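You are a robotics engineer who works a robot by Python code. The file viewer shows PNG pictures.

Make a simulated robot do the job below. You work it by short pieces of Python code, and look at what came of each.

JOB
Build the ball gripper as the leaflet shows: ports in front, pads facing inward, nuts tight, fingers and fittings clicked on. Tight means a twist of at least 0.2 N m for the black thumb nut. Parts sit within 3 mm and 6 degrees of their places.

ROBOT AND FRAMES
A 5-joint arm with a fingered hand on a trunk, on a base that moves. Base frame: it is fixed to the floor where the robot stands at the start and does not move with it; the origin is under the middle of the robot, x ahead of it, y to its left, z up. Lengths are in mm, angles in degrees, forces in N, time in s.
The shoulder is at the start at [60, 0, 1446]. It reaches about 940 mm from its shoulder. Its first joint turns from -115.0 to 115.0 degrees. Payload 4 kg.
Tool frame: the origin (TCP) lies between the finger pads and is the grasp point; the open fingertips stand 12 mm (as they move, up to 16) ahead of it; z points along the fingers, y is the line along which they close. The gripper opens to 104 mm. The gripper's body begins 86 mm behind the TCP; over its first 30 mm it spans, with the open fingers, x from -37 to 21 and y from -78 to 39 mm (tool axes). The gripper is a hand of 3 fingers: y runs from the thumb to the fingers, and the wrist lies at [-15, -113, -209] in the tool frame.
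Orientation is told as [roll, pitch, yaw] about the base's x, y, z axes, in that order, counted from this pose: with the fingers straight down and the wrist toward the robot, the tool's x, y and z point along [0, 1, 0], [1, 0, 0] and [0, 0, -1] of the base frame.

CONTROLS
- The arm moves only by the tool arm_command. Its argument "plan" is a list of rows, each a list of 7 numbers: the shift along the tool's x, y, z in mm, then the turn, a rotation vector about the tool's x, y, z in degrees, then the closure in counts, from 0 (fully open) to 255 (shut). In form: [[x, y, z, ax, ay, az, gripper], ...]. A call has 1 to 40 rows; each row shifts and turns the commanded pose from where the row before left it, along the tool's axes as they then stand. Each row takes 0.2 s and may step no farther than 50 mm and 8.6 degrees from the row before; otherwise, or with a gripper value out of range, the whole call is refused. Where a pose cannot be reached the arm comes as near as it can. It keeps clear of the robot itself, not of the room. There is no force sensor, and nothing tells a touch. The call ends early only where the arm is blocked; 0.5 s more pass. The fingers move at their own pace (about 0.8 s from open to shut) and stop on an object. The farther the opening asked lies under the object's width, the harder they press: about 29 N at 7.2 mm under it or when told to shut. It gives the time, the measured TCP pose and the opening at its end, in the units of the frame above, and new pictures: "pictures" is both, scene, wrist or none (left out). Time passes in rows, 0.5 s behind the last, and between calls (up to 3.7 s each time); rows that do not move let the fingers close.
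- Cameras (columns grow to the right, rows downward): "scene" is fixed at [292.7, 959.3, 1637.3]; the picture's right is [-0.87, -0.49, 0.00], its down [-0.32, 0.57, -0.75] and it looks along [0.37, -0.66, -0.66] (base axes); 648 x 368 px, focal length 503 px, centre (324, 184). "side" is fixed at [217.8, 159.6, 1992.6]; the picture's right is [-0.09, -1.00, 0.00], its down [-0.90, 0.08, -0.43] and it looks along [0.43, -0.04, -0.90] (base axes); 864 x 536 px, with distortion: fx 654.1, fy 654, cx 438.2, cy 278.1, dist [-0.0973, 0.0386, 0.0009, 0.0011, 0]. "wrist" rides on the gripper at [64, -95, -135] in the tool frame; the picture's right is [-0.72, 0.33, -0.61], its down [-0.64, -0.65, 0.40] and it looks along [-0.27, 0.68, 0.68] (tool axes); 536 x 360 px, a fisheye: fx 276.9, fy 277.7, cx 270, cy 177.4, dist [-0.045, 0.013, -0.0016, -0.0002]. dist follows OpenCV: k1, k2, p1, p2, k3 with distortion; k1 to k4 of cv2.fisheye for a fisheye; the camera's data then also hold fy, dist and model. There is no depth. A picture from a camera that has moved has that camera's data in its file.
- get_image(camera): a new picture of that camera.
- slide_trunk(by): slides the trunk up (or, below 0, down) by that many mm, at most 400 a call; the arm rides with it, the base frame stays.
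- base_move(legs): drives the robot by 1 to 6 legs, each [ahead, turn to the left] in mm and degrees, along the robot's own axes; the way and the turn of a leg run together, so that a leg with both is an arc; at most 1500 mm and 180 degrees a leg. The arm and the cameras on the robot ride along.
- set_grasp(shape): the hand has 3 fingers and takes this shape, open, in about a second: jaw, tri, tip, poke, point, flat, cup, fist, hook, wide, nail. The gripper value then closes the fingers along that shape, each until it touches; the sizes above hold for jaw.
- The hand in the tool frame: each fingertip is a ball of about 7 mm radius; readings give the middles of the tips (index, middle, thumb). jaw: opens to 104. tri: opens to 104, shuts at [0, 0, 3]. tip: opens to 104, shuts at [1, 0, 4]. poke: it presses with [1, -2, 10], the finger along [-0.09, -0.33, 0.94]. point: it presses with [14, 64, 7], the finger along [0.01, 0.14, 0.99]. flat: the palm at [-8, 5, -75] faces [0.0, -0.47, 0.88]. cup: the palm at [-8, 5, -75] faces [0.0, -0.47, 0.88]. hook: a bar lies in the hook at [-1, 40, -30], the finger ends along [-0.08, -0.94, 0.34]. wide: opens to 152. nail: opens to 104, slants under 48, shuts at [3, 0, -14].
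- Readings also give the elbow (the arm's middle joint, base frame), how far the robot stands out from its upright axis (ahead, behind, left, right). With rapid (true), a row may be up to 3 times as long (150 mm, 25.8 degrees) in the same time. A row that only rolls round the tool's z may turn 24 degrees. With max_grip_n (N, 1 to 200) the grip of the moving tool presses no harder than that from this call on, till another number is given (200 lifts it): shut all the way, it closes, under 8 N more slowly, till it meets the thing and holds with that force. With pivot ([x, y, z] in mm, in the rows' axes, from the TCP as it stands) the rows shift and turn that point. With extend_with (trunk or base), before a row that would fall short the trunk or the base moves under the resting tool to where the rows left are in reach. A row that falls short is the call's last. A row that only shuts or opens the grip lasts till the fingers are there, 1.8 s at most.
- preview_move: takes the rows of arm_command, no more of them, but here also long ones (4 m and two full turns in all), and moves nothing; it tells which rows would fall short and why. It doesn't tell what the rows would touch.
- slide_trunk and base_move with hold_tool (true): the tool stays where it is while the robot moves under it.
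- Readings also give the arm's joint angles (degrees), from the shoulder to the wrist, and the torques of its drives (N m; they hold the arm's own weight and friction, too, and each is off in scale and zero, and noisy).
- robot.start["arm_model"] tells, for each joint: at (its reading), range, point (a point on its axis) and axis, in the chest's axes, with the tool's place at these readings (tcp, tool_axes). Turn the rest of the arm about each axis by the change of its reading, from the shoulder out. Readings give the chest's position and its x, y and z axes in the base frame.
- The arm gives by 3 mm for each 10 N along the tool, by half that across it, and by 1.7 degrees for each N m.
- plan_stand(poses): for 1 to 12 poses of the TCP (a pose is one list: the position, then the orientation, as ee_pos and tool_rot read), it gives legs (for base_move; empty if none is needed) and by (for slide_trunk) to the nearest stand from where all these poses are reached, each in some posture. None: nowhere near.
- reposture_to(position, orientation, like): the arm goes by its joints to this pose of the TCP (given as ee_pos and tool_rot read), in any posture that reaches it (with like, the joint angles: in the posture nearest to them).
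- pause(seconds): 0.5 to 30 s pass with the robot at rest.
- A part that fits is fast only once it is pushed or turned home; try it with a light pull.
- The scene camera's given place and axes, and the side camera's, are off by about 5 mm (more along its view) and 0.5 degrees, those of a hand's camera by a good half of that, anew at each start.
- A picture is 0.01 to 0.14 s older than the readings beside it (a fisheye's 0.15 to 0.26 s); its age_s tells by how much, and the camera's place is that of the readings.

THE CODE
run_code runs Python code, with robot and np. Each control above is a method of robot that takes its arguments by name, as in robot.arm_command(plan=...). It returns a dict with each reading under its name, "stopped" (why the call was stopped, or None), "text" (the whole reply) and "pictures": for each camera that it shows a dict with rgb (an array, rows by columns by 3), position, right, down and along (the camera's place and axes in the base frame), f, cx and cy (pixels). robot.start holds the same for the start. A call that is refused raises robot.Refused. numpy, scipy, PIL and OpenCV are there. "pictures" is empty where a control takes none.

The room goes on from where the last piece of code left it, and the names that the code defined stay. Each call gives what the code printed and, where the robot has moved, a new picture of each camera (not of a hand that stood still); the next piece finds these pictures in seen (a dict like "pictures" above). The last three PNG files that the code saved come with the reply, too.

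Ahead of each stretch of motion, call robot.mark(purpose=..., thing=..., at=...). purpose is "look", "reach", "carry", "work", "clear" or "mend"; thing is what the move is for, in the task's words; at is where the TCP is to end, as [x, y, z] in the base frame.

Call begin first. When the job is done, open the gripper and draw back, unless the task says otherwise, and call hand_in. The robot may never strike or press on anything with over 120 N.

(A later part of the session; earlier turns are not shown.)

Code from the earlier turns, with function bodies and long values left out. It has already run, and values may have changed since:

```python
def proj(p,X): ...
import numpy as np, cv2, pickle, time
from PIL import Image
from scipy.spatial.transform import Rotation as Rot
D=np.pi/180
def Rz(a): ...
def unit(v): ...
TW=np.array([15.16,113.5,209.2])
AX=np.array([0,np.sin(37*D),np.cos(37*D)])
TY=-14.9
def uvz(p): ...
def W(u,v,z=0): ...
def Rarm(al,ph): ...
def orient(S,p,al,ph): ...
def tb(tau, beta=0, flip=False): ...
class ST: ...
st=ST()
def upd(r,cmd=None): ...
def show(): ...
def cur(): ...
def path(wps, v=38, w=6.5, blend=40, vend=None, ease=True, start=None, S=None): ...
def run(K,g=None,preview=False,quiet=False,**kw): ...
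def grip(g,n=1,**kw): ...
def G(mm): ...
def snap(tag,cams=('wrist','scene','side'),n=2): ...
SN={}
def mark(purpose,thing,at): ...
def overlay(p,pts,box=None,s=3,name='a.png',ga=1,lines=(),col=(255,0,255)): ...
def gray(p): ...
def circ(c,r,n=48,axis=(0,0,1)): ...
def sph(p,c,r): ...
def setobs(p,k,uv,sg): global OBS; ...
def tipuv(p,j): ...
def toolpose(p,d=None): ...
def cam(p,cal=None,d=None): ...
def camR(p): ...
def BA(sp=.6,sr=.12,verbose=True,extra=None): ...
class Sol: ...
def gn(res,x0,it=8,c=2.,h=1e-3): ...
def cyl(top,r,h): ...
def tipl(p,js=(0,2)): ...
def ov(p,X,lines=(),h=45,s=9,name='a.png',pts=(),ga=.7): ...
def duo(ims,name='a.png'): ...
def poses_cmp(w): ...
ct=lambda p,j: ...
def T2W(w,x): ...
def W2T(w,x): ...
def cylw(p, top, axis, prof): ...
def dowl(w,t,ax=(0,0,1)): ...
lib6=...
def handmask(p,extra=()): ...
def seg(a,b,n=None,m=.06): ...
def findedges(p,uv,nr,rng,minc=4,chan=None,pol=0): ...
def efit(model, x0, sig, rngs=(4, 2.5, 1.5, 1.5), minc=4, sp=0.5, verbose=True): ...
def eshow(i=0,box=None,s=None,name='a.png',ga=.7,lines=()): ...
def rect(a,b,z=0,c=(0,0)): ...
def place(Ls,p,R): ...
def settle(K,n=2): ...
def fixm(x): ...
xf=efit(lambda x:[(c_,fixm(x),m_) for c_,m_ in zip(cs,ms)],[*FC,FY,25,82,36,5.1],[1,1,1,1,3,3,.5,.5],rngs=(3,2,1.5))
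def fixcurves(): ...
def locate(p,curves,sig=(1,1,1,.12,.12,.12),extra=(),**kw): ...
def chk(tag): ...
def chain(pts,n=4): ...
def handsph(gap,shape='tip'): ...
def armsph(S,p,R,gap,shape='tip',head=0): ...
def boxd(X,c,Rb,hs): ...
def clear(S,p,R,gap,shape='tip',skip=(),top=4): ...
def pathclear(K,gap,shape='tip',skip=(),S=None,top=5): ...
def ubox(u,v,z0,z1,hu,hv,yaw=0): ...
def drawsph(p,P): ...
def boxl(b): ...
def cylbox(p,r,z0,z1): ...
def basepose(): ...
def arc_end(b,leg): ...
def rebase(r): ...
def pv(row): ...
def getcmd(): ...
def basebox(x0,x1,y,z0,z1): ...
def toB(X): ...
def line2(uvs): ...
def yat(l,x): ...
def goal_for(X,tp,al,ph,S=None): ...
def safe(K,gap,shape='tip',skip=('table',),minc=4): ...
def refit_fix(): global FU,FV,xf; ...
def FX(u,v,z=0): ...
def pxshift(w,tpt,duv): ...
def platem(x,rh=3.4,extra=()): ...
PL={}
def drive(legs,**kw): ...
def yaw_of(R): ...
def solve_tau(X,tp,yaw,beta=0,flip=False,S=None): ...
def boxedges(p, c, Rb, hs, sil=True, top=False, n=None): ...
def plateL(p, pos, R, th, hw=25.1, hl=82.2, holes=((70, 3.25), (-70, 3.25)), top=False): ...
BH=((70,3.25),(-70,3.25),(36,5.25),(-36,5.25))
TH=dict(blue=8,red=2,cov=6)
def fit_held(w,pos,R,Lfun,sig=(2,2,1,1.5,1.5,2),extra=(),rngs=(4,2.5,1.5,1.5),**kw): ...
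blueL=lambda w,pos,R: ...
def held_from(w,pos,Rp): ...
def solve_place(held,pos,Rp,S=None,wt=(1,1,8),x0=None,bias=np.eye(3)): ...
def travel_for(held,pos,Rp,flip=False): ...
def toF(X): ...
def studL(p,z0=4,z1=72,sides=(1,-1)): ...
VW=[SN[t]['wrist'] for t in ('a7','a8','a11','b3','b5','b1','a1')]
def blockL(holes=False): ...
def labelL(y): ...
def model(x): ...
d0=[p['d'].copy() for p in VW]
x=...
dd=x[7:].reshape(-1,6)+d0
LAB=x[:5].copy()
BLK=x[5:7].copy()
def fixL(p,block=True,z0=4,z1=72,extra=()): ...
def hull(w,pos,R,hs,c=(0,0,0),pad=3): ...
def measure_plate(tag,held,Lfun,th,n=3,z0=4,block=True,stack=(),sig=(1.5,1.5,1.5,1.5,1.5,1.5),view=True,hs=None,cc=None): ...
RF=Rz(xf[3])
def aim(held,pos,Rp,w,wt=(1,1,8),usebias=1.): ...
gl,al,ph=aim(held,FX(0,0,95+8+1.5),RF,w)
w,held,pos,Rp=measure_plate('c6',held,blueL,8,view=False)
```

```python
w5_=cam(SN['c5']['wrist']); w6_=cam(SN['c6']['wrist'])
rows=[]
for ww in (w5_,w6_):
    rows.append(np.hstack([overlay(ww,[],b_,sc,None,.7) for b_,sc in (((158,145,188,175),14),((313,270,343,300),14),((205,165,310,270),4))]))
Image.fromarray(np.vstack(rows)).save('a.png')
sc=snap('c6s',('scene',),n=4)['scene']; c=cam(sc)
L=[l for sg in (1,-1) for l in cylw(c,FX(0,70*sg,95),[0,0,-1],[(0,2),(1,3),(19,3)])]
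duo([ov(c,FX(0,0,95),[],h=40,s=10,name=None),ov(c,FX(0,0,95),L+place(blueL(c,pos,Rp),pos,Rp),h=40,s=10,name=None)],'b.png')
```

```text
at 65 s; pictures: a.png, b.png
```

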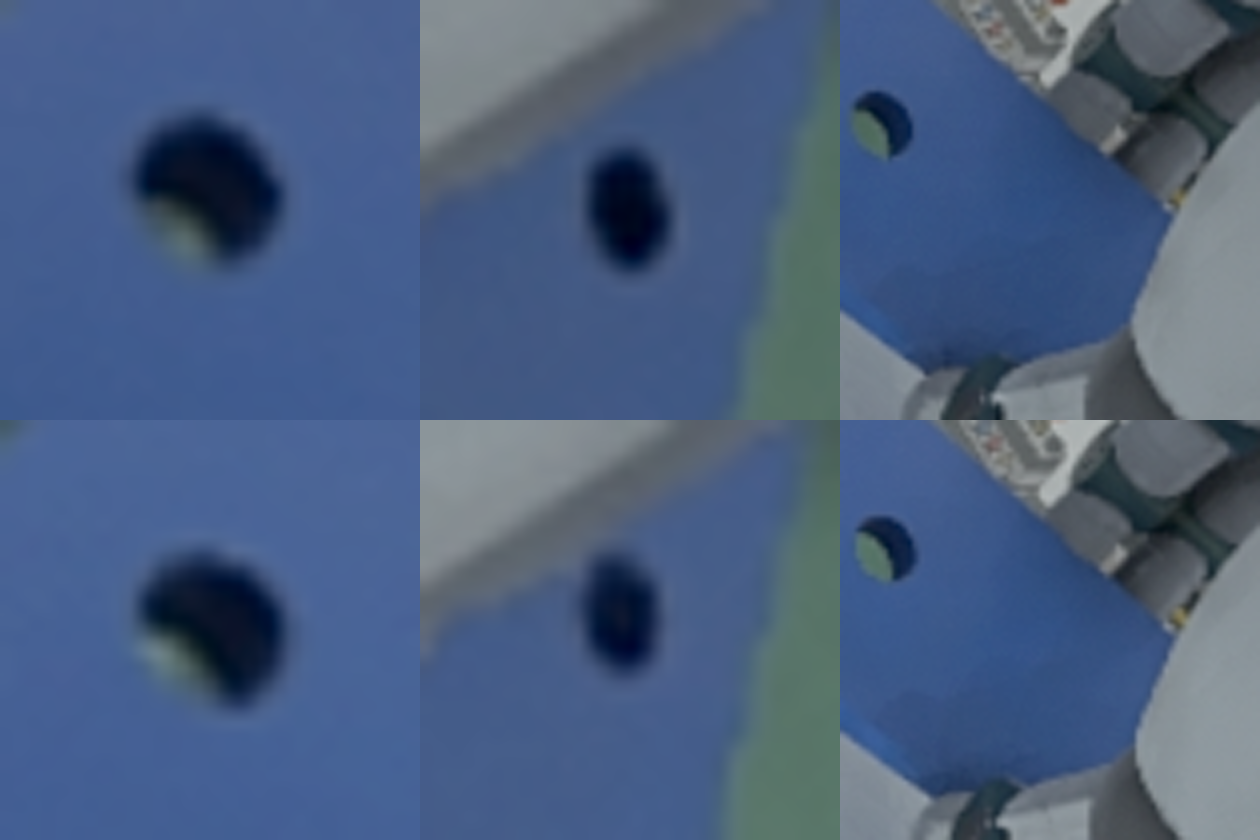

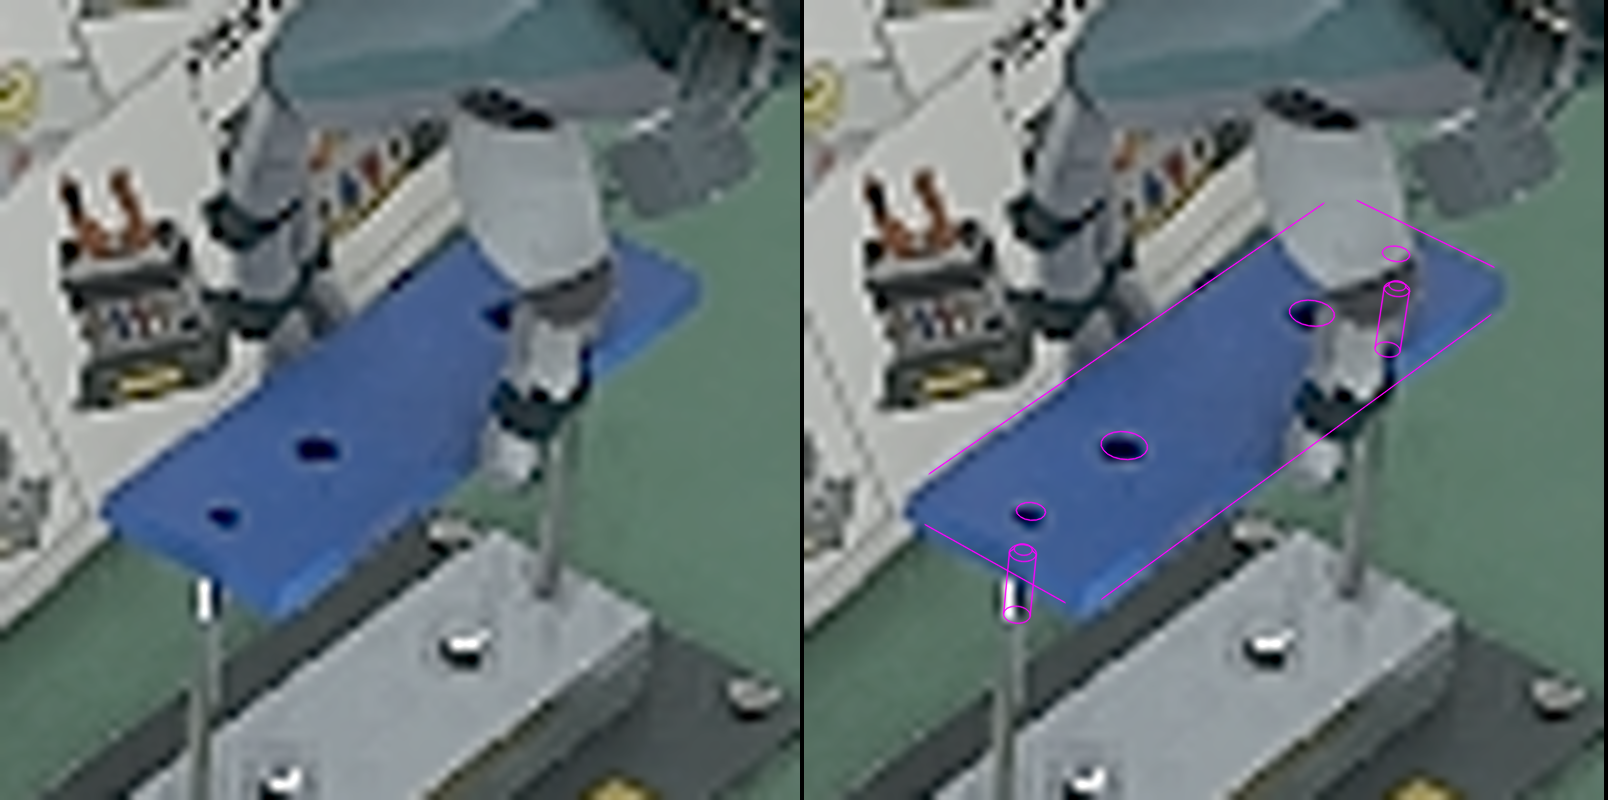

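```python
r=robot.pause(seconds=1.0); upd(r); show()
w,held,pos,Rp=measure_plate('c7',held,blueL,8,view=False)
```

```text
t 66.2 stop=None p [594.3  70.8 935.4] uvz [556.11 221.23 935.4 ] err(uvz) [ 0.06  0.54 -1.19] erot [ 0.15  0.02 -0.17] gap 37.9
   al,ph,psi,off [ 36.6    0.02 -14.57  -0.02] S [ 154.52  203.83 1446.7 ] head 74.2 q [ 89.   74.9 118.9 -50.3  -0.3] tq [ -0.14 -16.    -0.41  -0.8    0.03] tips [[5.7, 25.1, 5.2], [-10.5, 26.4, 3.9], [0.2, -33.3, 2.8]]
efit [ 0.    0.59 -0.04  0.02  0.06 -1.22] sd [0.12 0.06 0.18 0.19 0.28 0.1 ] n 145 med|e| 0.12
efit [ 0.31  0.08  0.5  -0.1   0.    0.11] sd [0.19 0.19 0.28 0.1  0.09 0.06] n 189 med|e| 0.08
held [-1.09 -2.98 -1.11] d [ 0.57 -0.15  0.04] [0.07 0.01 1.22]
plate in fixture [  1.2   -0.81 103.15] rot [ 1.17  0.1  -0.13] holes(bottom) L [ 1.35 -0.66  1.59] R [ 1.03 -0.64 -1.28] true-cmd [ 0.33  0.7  -0.68]
at 66 s; pictures: scene, wrist, side
```

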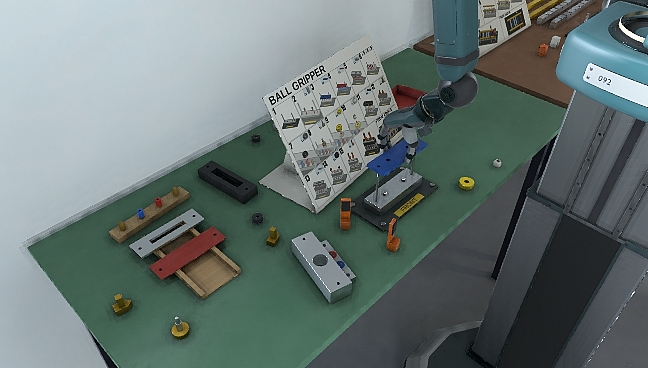

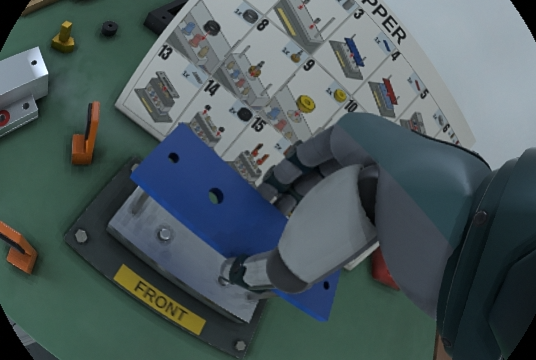

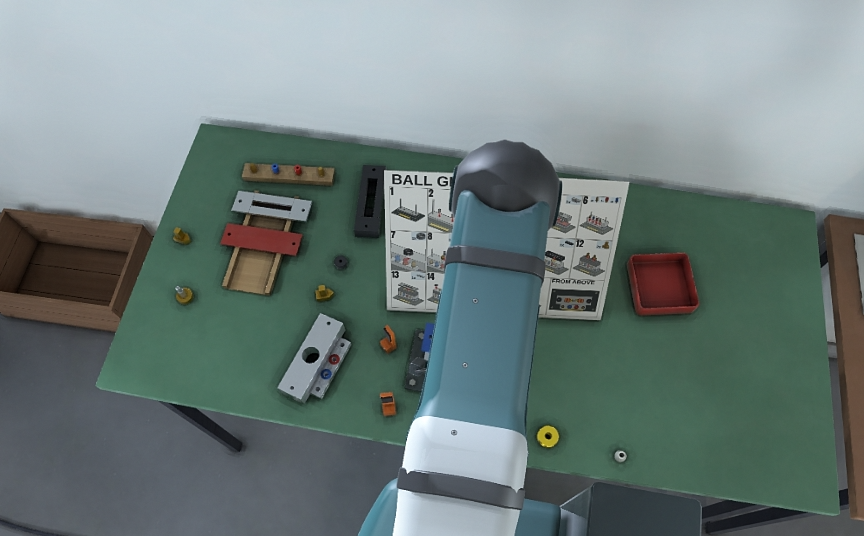

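```python
def FV_(u,v,z=0): return Rz(xf[3])@np.array([u,v,z],float)
def steps(dl,a=None,p_=None,n=2):
    k=cur(); a=k[3] if a is None else a; p_=k[4] if p_ is None else p_
    return settle(np.array([np.r_[st.cp+FV_(*d),a,p_] for d in dl]),n)
run(steps([(-1.4,.9,0),(-1.4,.9,-1.3),(-1.4,.9,-2.6),(-1.4,.9,-4)]))
w,held,pos,Rp=measure_plate('c8',held,blueL,8,view=False)
def holeview(w,pos,Rp,name='a.png',h=14,s=14):
    duo([ov(w,pos+Rp@[0,70*sg,0],cylw(w,FX(0,70*sg,95),[0,0,-1],[(0,2.2),(.8,3)])[:2],h=h,s=s,name=None,ga=.6) for sg in (1,-1)]+[ov(w,pos+Rp@[0,70*sg,0],[],h=h,s=s,name=None,ga=.6) for sg in (1,-1)],name)
holeview(w,pos,Rp)
```

```text
t 67.5 stop=None p [593.6  71.9 932. ] uvz [555.15 222.12 932.  ] err(uvz) [ 0.5   0.52 -0.59] erot [ 0.15  0.12 -0.2 ] gap 38.1
   al,ph,psi,off [ 36.5    0.09 -14.38  -0.07] S [ 154.7   203.57 1446.71] head 74.2 q [ 88.7  75.4 118.8 -50.8  -0.1] tq [ -1.03 -15.05   0.29  -0.46   0.08] tips [[5.7, 25.1, 5.2], [-10.5, 26.4, 3.9], [0.2, -33.3, 2.8]]
efit [ 0.01 -0.18  0.08  0.06 -0.03  0.18] sd [0.11 0.06 0.18 0.19 0.27 0.1 ] n 146 med|e| 0.10
efit [-0.34  0.93  0.85 -0.07  0.01  0.06] sd [0.19 0.19 0.29 0.1  0.09 0.06] n 179 med|e| 0.08
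held [-1.27 -2.93 -1.19] d [-0.18  0.05 -0.08] [-0.01  0.07 -0.18]
plate in fixture [ -0.54   0.54 100.18] rot [1.27 0.2  0.1 ] holes(bottom) L [-0.7   0.7  -1.26] R [-0.45  0.74 -4.37] true-cmd [-0.07  1.33  0.26]
at 68 s; pictures: scene, wrist, side, a.png
```

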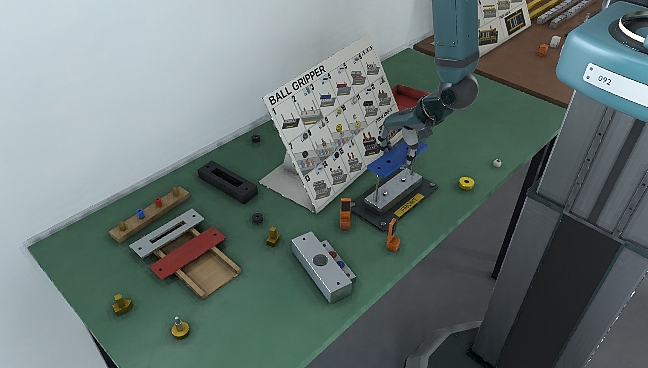

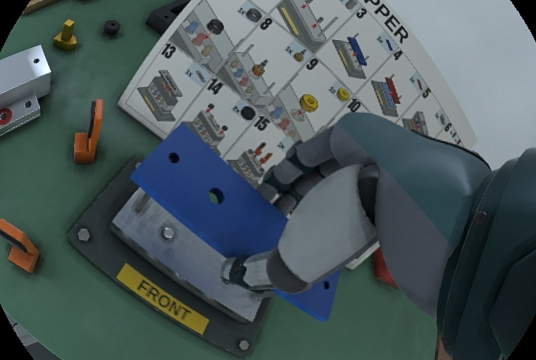

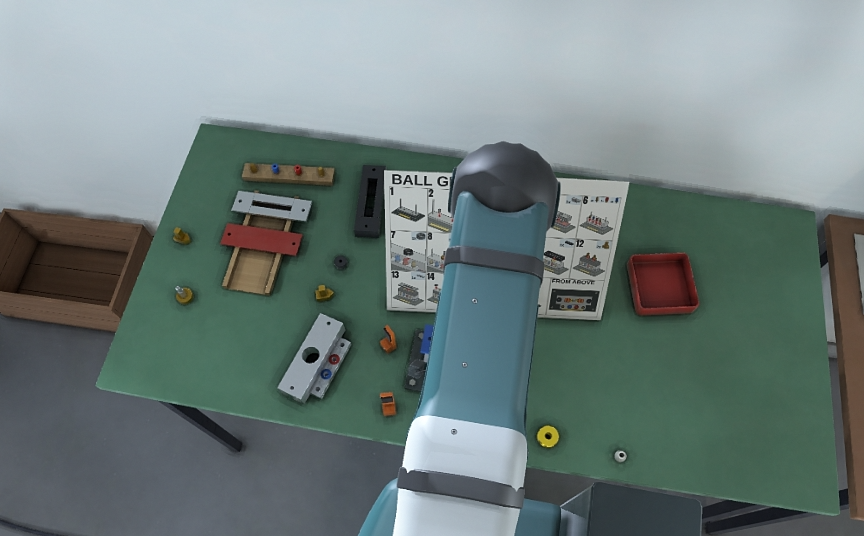

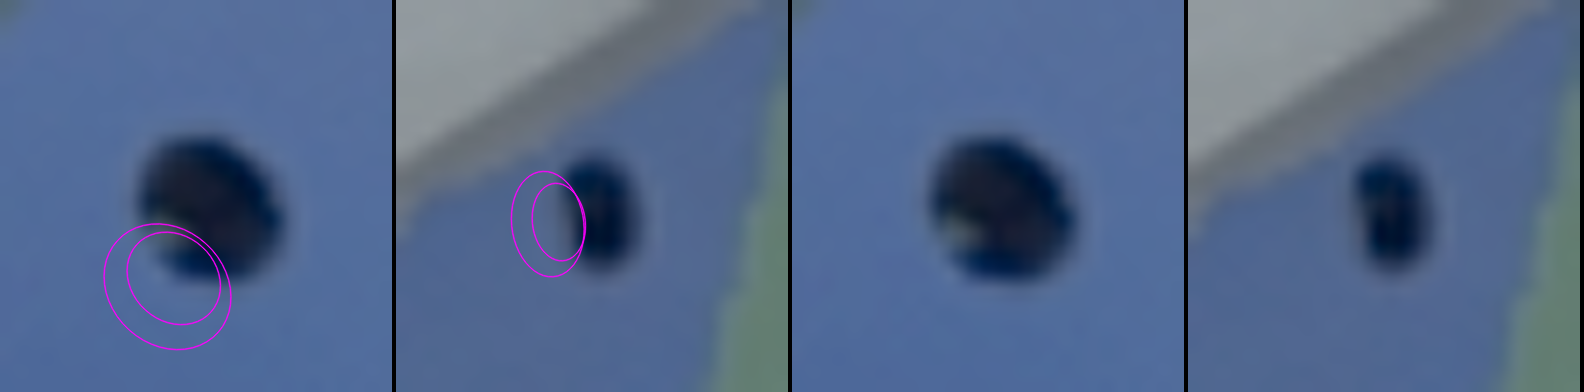

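```python
run(steps([(.3,-.6,-2),(.3,-.6,-5),(.3,-.6,-9)]))
w,held,pos,Rp=measure_plate('c9',held,lambda w,p,R:plateL(w,p,R,8,hw=24.9,hl=81.9,holes=BH[2:]),8,view=False)
holeview(w,pos,Rp)
```

```text
t 68.6 stop=None p [593.7  73.1 922. ] uvz [554.94 223.3  922.  ] err(uvz) [-0.01  2.31 -1.59] erot [ 0.03  0.12 -0.11] gap 38.1
   al,ph,psi,off [ 36.5    0.24 -14.13  -0.3 ] S [ 154.61  203.86 1446.7 ] head 74.2 q [ 88.8  77.2 117.1 -50.9  -0.1] tq [ -0.15 -15.57  -0.46  -0.83   0.03] tips [[5.7, 25.1, 5.2], [-10.5, 26.4, 3.9], [0.2, -33.3, 2.8]]
efit [-0.11 -0.13 -0.13  0.03  0.39 -0.05] sd [0.12 0.07 0.19 0.2  0.28 0.1 ] n 112 med|e| 0.06
efit [-0.08 -0.08  1.37 -0.03 -0.02  0.01] sd [0.18 0.18 0.28 0.1  0.09 0.06] n 163 med|e| 0.07
held [-1.43 -3.   -1.06] d [-0.16 -0.07  0.13] [ 0.38 -0.06  0.05]
plate in fixture [-0.32  0.66 90.58] rot [1.14 0.57 0.  ] holes(bottom) L [ -0.39   0.81 -11.02] R [ -0.4    0.84 -13.82] true-cmd [-0.07  2.21 -0.21]
at 69 s; pictures: scene, wrist, side, a.png
```

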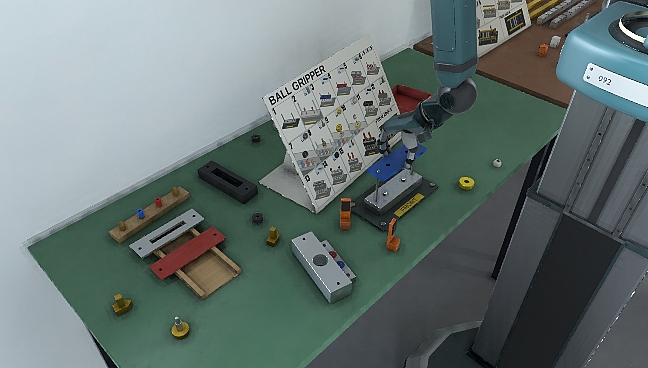

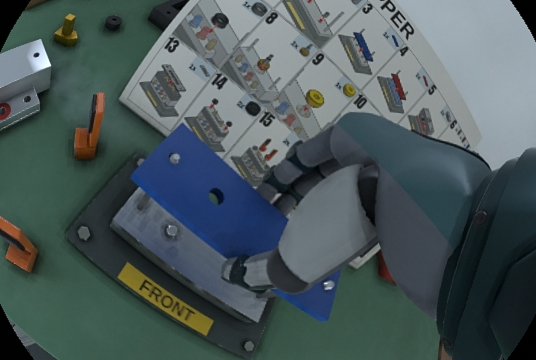

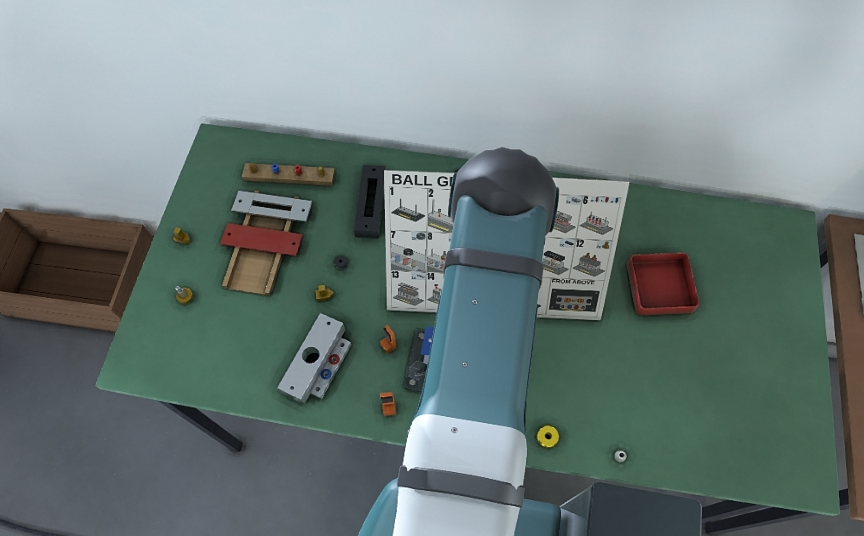

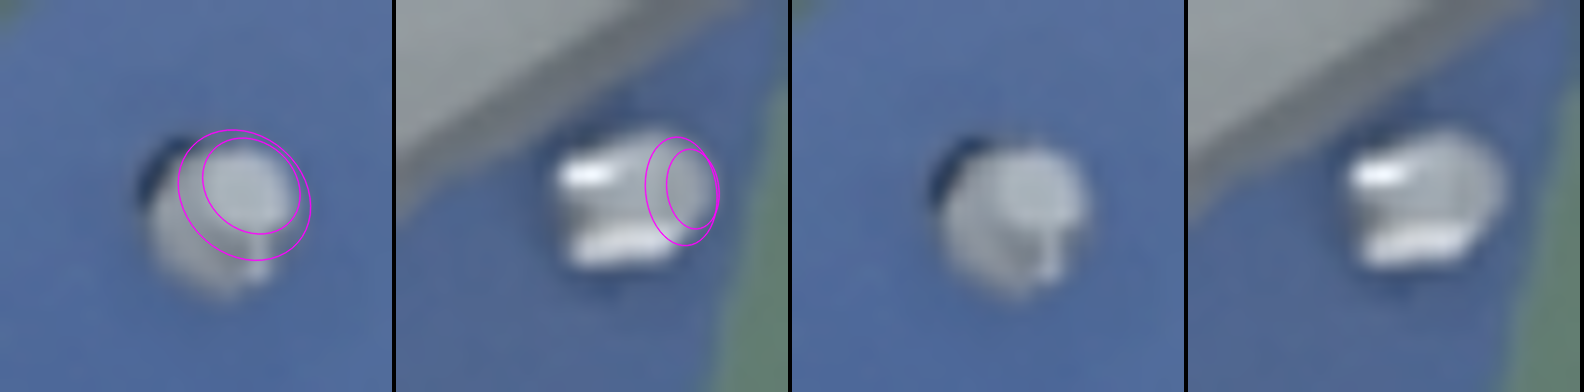

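```python
z_now=toF(pos)[2]; dz=z_now-9.3
k=cur()
K=path([(st.cp+FV_(.3,1.2,-dz+11),k[3],k[4])],v=14)
K=np.vstack([K,steps([(.3,1.2,-dz+7),(.3,1.2,-dz+3.5),(.3,1.2,-dz)])])
run(K)
blueL2=lambda w,p,R:plateL(w,p,R,8,hw=24.9,hl=81.9,holes=())
w,held,pos,Rp=measure_plate('c10',held,blueL2,8,block=False,z0=15)
```

```text
t 71.1 stop=None p [593.   72.4 841.8] uvz [554.44 222.45 841.8 ] err(uvz) [-0.81  0.25 -0.5 ] erot [ 0.05  0.12 -0.28] gap 37.9
   al,ph,psi,off [ 36.5    0.08 -14.32  -0.19] S [ 154.59  203.96 1446.7 ] head 74.2 q [ 88.8  90.6 103.5 -50.8  -0.1] tq [ -0.35 -16.34  -0.22  -0.81   0.03] tips [[5.7, 25.1, 5.2], [-10.5, 26.4, 3.9], [-0.2, -32.9, 3.1]]
efit [-0.55  0.01  0.34 -0.26  0.08  0.19] sd [0.21 0.09 0.32 0.38 0.39 0.16] n 87 med|e| 0.17
efit [ 0.73  0.52  0.62 -0.01 -0.07 -0.03] sd [0.07 0.09 0.3  0.08 0.08 0.06] n 113 med|e| 0.06
held [-1.55 -3.54 -1.4 ] d [-0.13 -0.53 -0.33] [ 0.01 -0.27 -0.19]
plate in fixture [-0.72  0.47  9.96] rot [0.91 0.53 0.15] holes(bottom) L [ -0.97   0.59 -91.93] R [ -0.61   0.61 -94.14] true-cmd [-0.24  0.94  0.12]
at 71 s; pictures: scene, wrist, side, a.png
```

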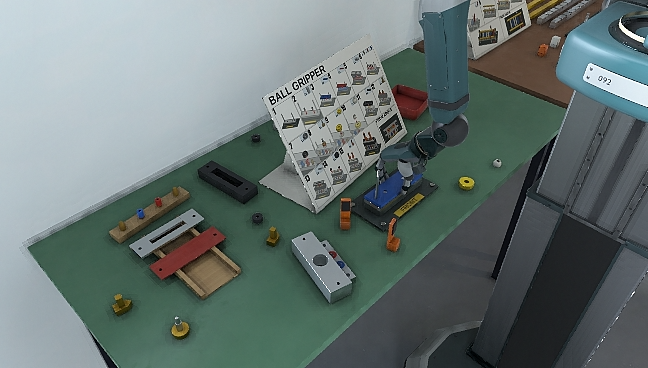

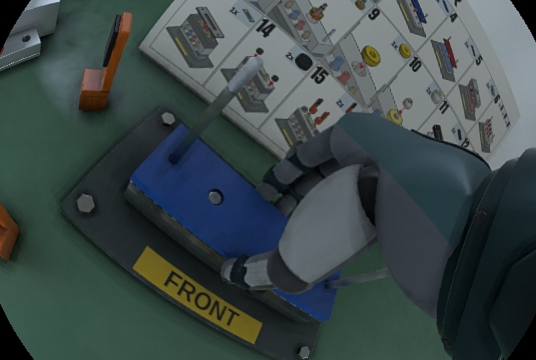

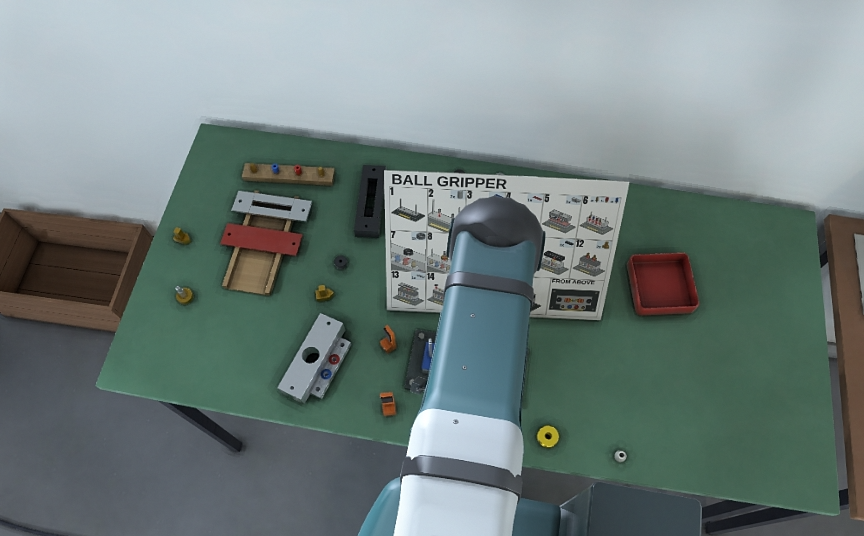

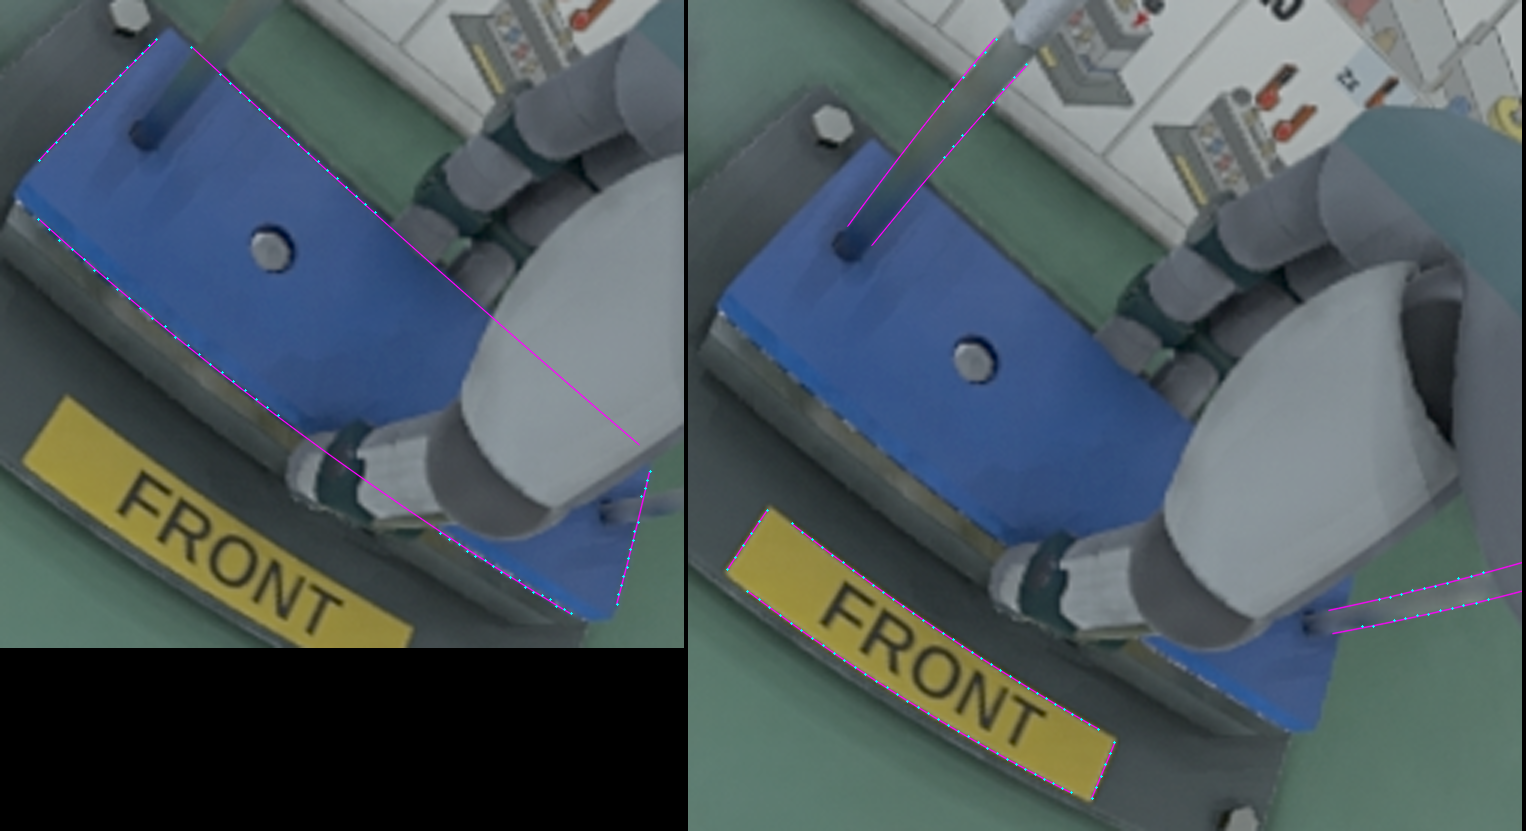

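```python
K=steps([(0,0,-1.2)],n=4)
mark('clear','blue plate',st.cp+[0,0,120])
run(K,g=[255,G(52),G(64),G(64),G(64)])
s=snap('c11',('wrist',),n=3); w=locate(s['wrist'],fixL(cam(s['wrist']),False,15),sig=(1.5,1.5,1.5,.1,.1,.1))
pos,Rp=fit_held(w,FX(0,0,8),RF,blueL2,rngs=(2.5,1.5,1.5)); print('seated at',toF(pos),Rot.from_matrix(RF.T@Rp).as_rotvec()/D)
eshow(0,s=4);
```

```text
t 73.0 stop=None p [592.7  72.9 840.2] uvz [554.03 222.85 840.2 ] err(uvz) [-1.23  0.66 -0.9 ] erot [ 0.06  0.12 -0.28] gap 64.9
   al,ph,psi,off [ 36.5    0.17 -14.21  -0.25] S [ 154.42  203.81 1446.7 ] head 74.2 q [ 88.8  90.9 103.4 -50.8  -0.1] tq [ -0.36 -15.32  -0.51  -0.64   0.07] tips [[6.9, 39.1, 4.2], [-11.1, 38.9, 4.1], [-0.1, -40.6, 3.0]]
efit [ 0.37 -0.13  1.04 -0.03 -0.13 -0.05] sd [0.07 0.07 0.28 0.08 0.09 0.06] n 119 med|e| 0.08
efit [-0.75  0.6   0.61  0.07 -0.27  0.21] sd [0.2  0.09 0.31 0.38 0.39 0.15] n 89 med|e| 0.06
seated at [-0.88  0.38  8.61] [ 0.14 -0.25  0.21]
at 73 s; pictures: scene, wrist, side, a.png
```

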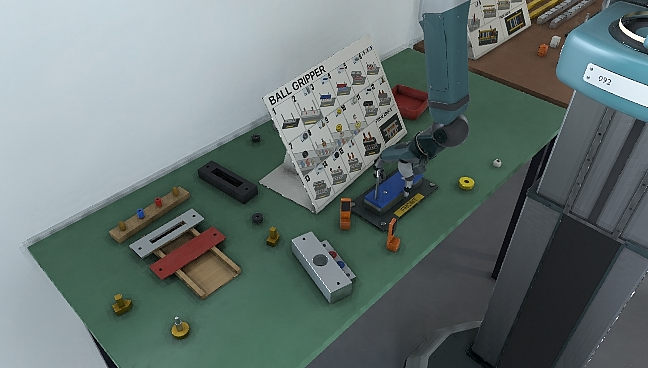

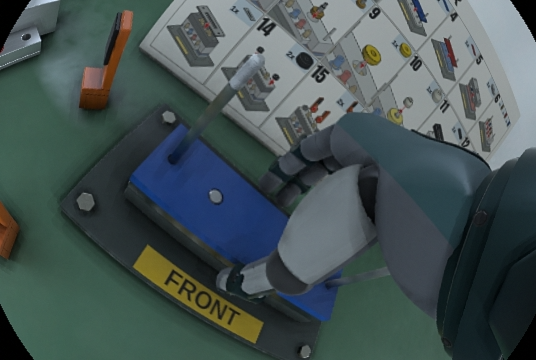

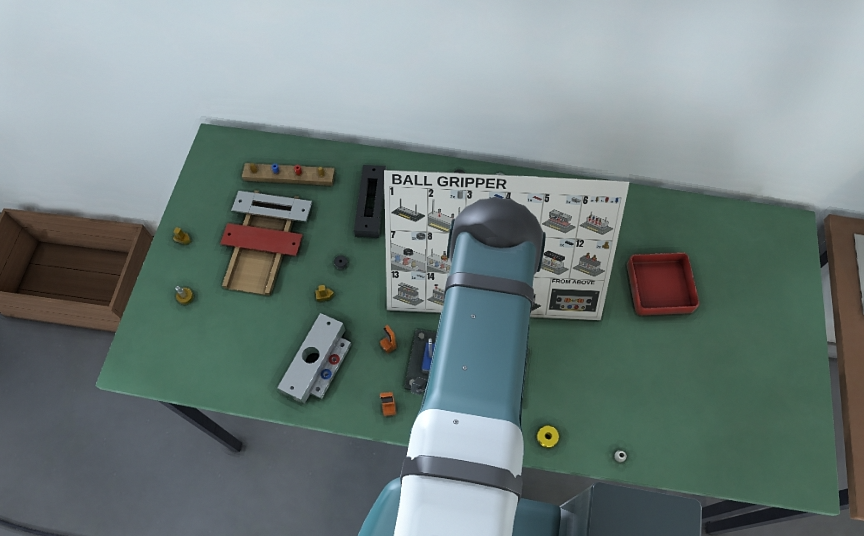

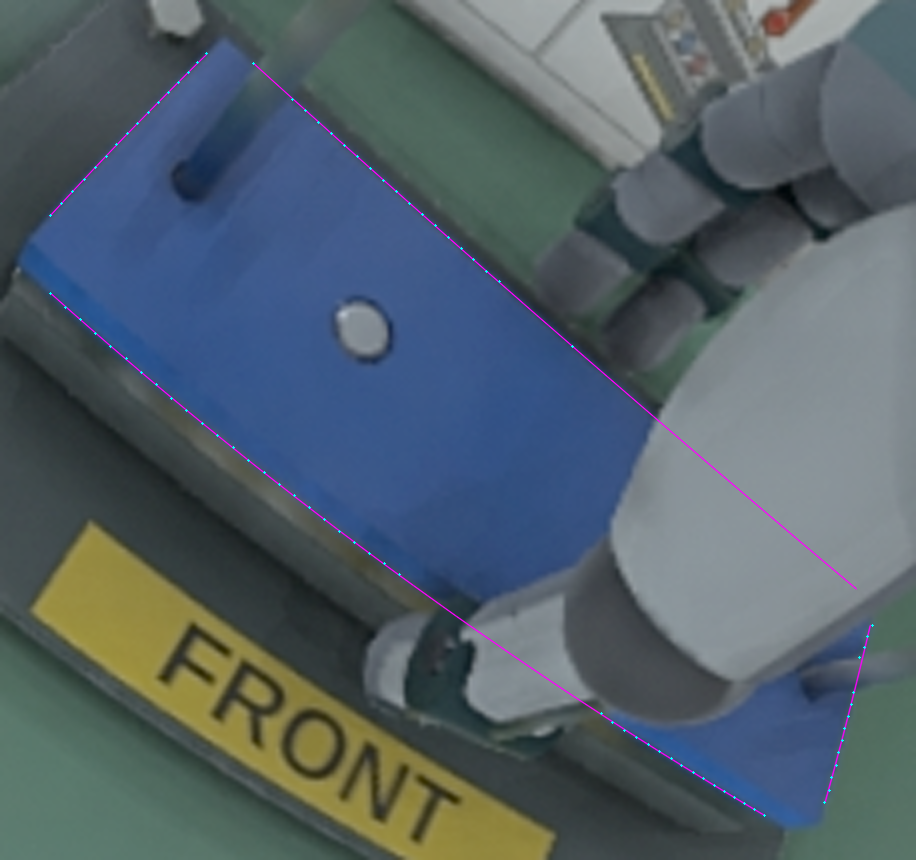

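```python
def travel_yaw(X,tp,yaw,tau=0,beta=0,flip=False):
    a,p_=tb(tau,beta,flip); Ra=Rarm(a,p_); Rt=Rz(yaw-yaw_of(Ra))@Ra; w_=np.array(X)-Rt@np.array(tp,float)-Rt@TW; aa=Rt@AX
    n=unit([-aa[1],aa[0]]); h=np.array([np.cos(st.head*D),np.sin(st.head*D)])
    return ((w_-st.S)[:2]@n)/(h@n)
K=path([(st.cp+[0,0,118],37,0)],v=38)
if safe(K,64,'jaw'):
    run(K,quiet=True)
    TH['red']=3
    Xr=PL['red'][:3]-[0,0,1.5]
    mark('reach','red plate',Xr+[0,0,4.5])
    tr=travel_yaw(Xr,[-1,-1.5,4.5],PL['red'][3]); print(tr)
    drive([[tr*1.012,.5]])
    goal,al,ph,tau=solve_tau(Xr,[-1,-1.5,4.5],PL['red'][3]); print(goal,al,ph,tau)
    K=settle(path([(goal+[0,0,105]+W(-25,0),al,ph),(goal+[0,0,22],al,ph)],blend=70))
    if safe(K,64,'jaw'):
        run(K)
        s=snap('d1',('wrist',),n=3); wd1=s['wrist']
        redL=lambda w,p,R:plateL(w,p,R,3,hw=25,hl=82,holes=BH[:2])
        covL=lambda w,p,R:plateL(w,p,R,6,hw=25,hl=82,holes=BH[:2])
        w=cam(wd1); Lrc=place(redL(w,PL['red'][:3],Rz(PL['red'][3])),PL['red'][:3],Rz(PL['red'][3]))+place(covL(w,PL['cov'][:3],Rz(PL['cov'][3])),PL['cov'][:3],Rz(PL['cov'][3]))
        w=locate(wd1,Lrc,sig=(1.5,1.5,1.5,.1,.1,.1),rngs=(5,3,1.5,1.5)); print('true-cmd',uvz(w['tp']-st.cp)); eshow(0,s=4)
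```

```text
clear [(43.4, 'studR', 'palm', 0), (50.3, 'studL', 'palm', 0), (74.9, 'leaflet', 'index', 0), (104.1, 'f2', 'thumb', 0)] reach 477 n 5 OK (array([ 89.,  71., 106., -51.,  -0.]), array([ 89.,  88., 122., -50.,   0.]))
462.81660570913414
t 77.5 stop=None p [718.5 513.8 958. ] uvz [562.23 681.27 958.  ] err(uvz) [-1.08  1.42 -0.56] erot [-0.04 -0.   -0.14] gap 65.2
   al,ph,psi,off [ 36.9    0.22 -14.15  -0.29] S [ 160.89  661.92 1445.26] head 74.3 q [ 88.8  70.9 122.3 -50.1  -0.1] tq [ -0.16 -15.01  -0.38  -0.66  -0.01] tips [[6.9, 39.1, 4.2], [-11.1, 38.9, 4.1], [-0.1, -40.6, 3.0]]
base [159.8  601.93  89.25] cmd off [ 36.9   -0.16 -14.52   0.05]
[901.46 468.56 819.9 ] 37.00108706645442 0.5090899244091727 0.3063831072538066
clear [(123.5, 'pist', 'cam', 8), (133.2, 'sl1', 'thumb', 8), (135.2, 'sl2', 'thumb', 7), (151.3, 'nut1', 'middle', 8)] reach 618 n 11 OK (array([ 89.,  71.,  68., -48.,  -0.]), array([ 89.,  95., 120., -20.,   1.]))
t 79.8 stop=None p [900.3 469.7 841. ] uvz [749.25 685.4  841.  ] err(uvz) [-1.41  0.8  -0.9 ] erot [ 0.19  0.2  -0.09] gap 65.2
   al,ph,psi,off [ 36.8    0.79 -14.09   0.03] S [ 162.08  661.31 1447.  ] head 74.3 q [ 88.4  95.3  67.5 -19.6   0.8] tq [  0.01 -19.19  -3.73  -0.66   0.03] tips [[6.9, 39.1, 4.2], [-11.1, 38.9, 4.1], [-0.1, -40.6, 3.0]]
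efit [ 0.55  1.23  0.92 -0.01 -0.07 -0.02] sd [0.09 0.08 0.15 0.08 0.06 0.05] n 202 med|e| 0.15
true-cmd [-1.2   2.13  0.02]
at 80 s; pictures: scene, wrist, side, a.png
```

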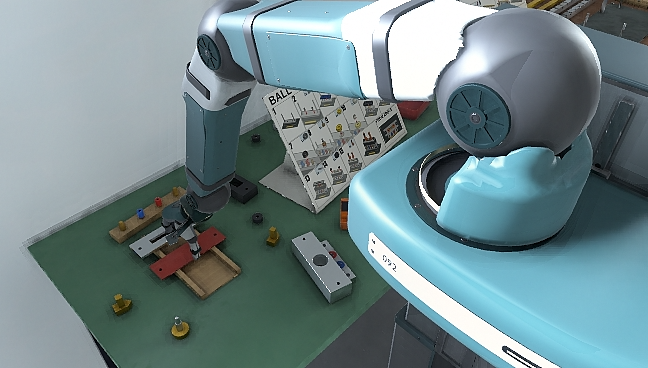

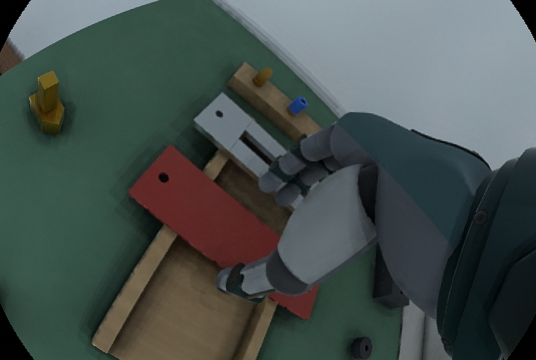

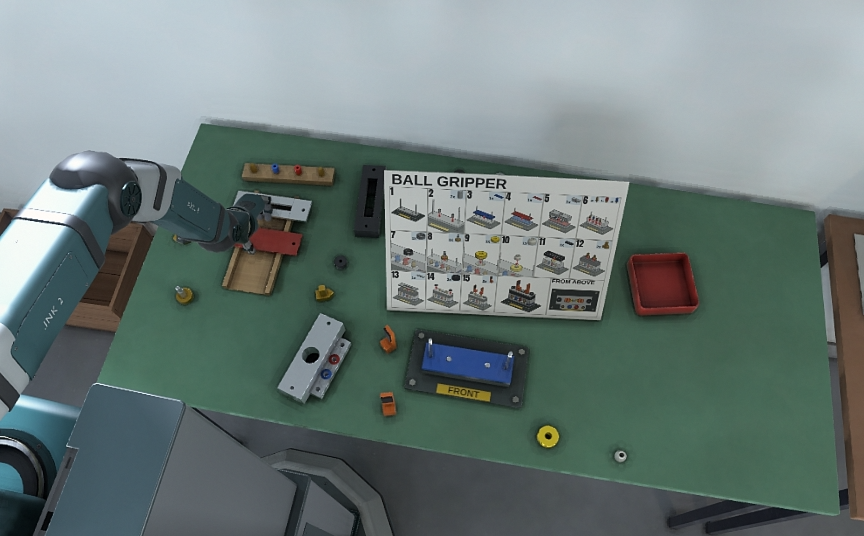

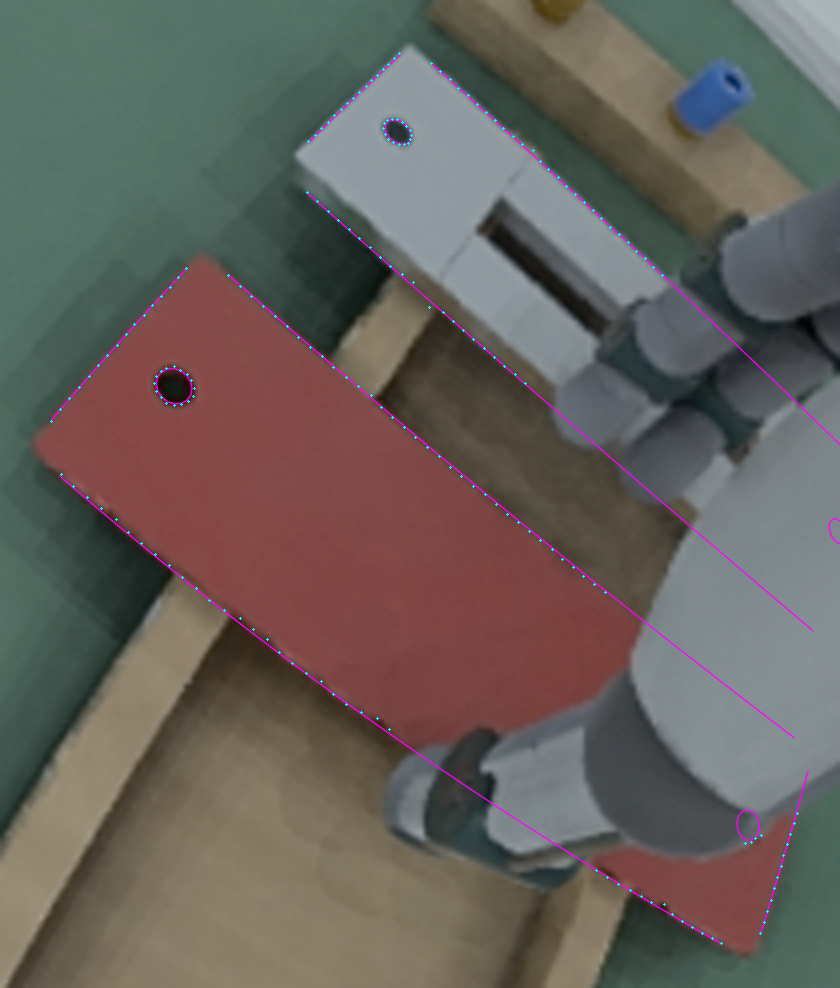

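```python
goal,al,ph,tau=solve_tau(PL['red'][:3]-[0,0,1.25],[-1.2,0,3.6],PL['red'][3])
bias=w['tp']-st.cp
run(settle(path([(goal-bias*[1,.8,1],al,ph)],v=9),1))
grip(255,max_grip_n=20)
s=snap('d2',('wrist',),n=3); wd2=s['wrist']
redL=lambda w,p,R:plateL(w,p,R,2.5,hw=25,hl=82,holes=((70,3.35),(-70,3.35)))
w=cam(wd2); w=locate(wd2,place(covL(w,PL['cov'][:3],Rz(PL['cov'][3])),PL['cov'][:3],Rz(PL['cov'][3])),sig=(1,1,1,.1,.1,.1))
pos,Rp=fit_held(w,PL['red'][:3],Rz(PL['red'][3]),redL,rngs=(5,3,1.5,1.5))
held=held_from(w,pos,Rp); print('in tool',held[0],'rot',Rot.from_matrix(Rz(-TY)@Rp).as_rotvec()/D,'tool',w['tp']-st.cp)
eshow(0,s=4);
```

```text
t 81.1 stop=None p [899.4 467.4 819.3] uvz [748.97 682.95 819.3 ] err(uvz) [-1.27 -0.17  0.07] erot [-0.06  0.1  -0.03] gap 65.2
   al,ph,psi,off [ 36.9    0.6  -14.27  -0.08] S [ 162.08  661.31 1447.  ] head 74.3 q [ 88.6  99.4  62.4 -18.7   0.7] tq [ -0.13 -18.85  -3.94  -0.69   0.03] tips [[6.9, 39.1, 4.2], [-11.1, 38.9, 4.1], [-0.1, -40.6, 3.0]]
t 82.4 stop=None p [899.4 467.3 819.3] uvz [749.   682.85 819.3 ] err(uvz) [-1.24 -0.27  0.07] erot [-0.06  0.1  -0.03] gap 43.7
   al,ph,psi,off [ 36.9    0.59 -14.28  -0.07] S [ 162.08  661.31 1446.9 ] head 74.3 q [ 88.6  99.4  62.5 -18.7   0.7] tq [ -0.57 -18.42  -4.51  -0.64   0.  ] tips [[7.3, 27.4, 3.4], [-11.3, 27.5, 3.6], [-0.6, -32.9, 2.8]]
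efit [-21.96   5.35  17.22   0.05  -0.15  -0.02] sd [0.76 0.25 0.78 0.09 0.13 0.09] n 86 med|e| 0.13
efit [ 0.15 -0.34  0.94 -0.69  0.86 -0.41] sd [1.27 0.26 0.7  1.   1.34 0.52] n 20 med|e| 0.15
in tool [ 0.79 22.99 18.71] rot [-0.88  0.65 -0.12] tool [-23.22   5.41  17.29]
at 82 s; pictures: scene, wrist, side, a.png
```

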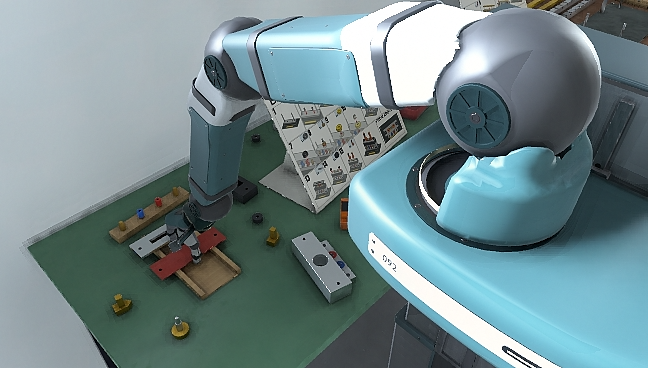

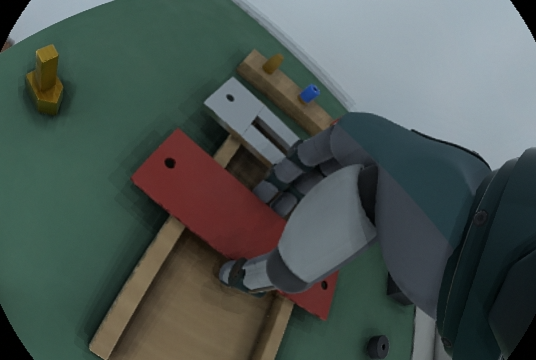

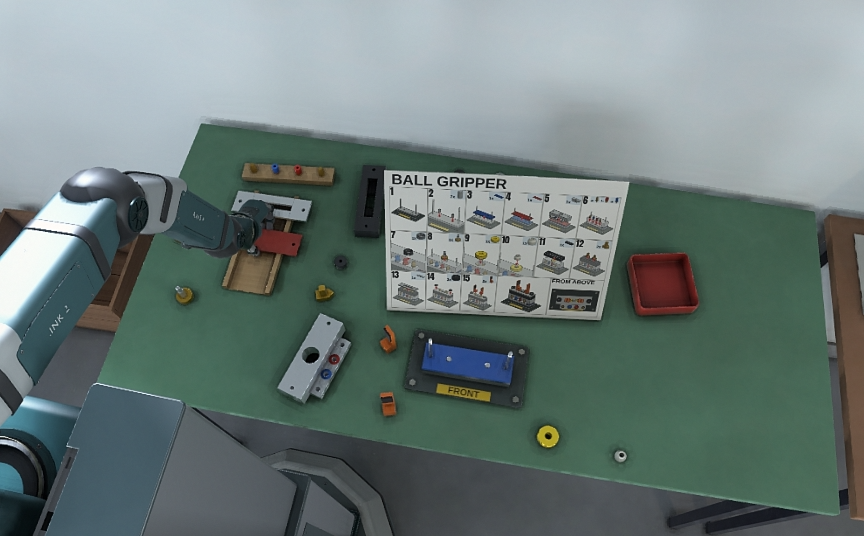

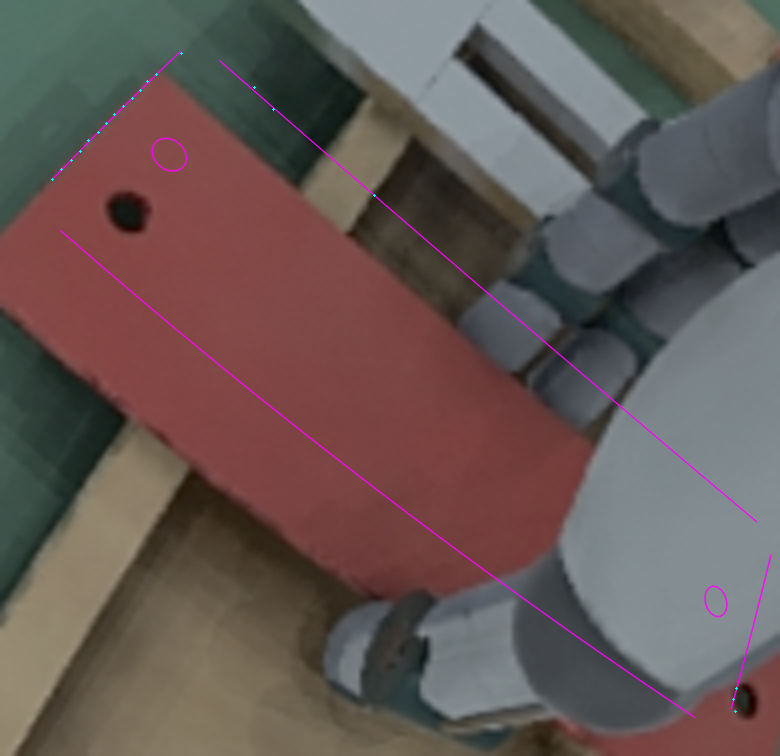

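```python
def gn(res,x0,it=8,c=2.,h=1e-3,npri=0):
    x=np.array(x0,float)
    for k in range(it):
        f=res(x); J=np.stack([(res(x+h*e)-f)/h for e in np.eye(len(x))],1)
        for j in range(6):
            ff=f if j==0 else f+J@dx
            w=(1+(ff/c)**2)**-.5 if npri else (1+(ff/c)**2)**-.25
            if npri: w[-npri:]=1
            dx=np.linalg.lstsq(J*w[:,None],-f*w,rcond=None)[0]
        x=x+dx
        if np.abs(dx).max()<.01: break
    s=Sol(); s.x=x; s.fun=res(x); s.jac=J*w[:,None]; s.cost=.5*((s.fun*w)**2).sum(); return s
src=lib6[lib6.index('def efit('):lib6.index('def eshow')].replace("gn(res,x,it=3,c=1.)","gn(res,x,it=3,c=max(1.,rng/1.5),npri=len(x))"); exec(src)
wd2.pop('d'); w=cam(wd2)
pos,Rp=fit_held(w,PL['red'][:3],Rz(PL['red'][3]),redL,rngs=(5,3,1.5,1.5))
held=held_from(w,pos,Rp); print('in tool',held[0],'rot',Rot.from_matrix(Rz(-TY)@Rp).as_rotvec()/D)
eshow(0,box=(110,60,360,330),s=4,lines=place(covL(w,PL['cov'][:3],Rz(PL['cov'][3])),PL['cov'][:3],Rz(PL['cov'][3])));
```

```text
efit [-3.14 -1.25 -1.04 -0.13  0.38 -0.36] sd [0.2  0.08 0.27 0.31 0.28 0.15] n 125 med|e| 0.13
in tool [-1.27 -2.54  3.44] rot [-0.22  0.33 -0.07]
at 82 s; pictures: a.png
```

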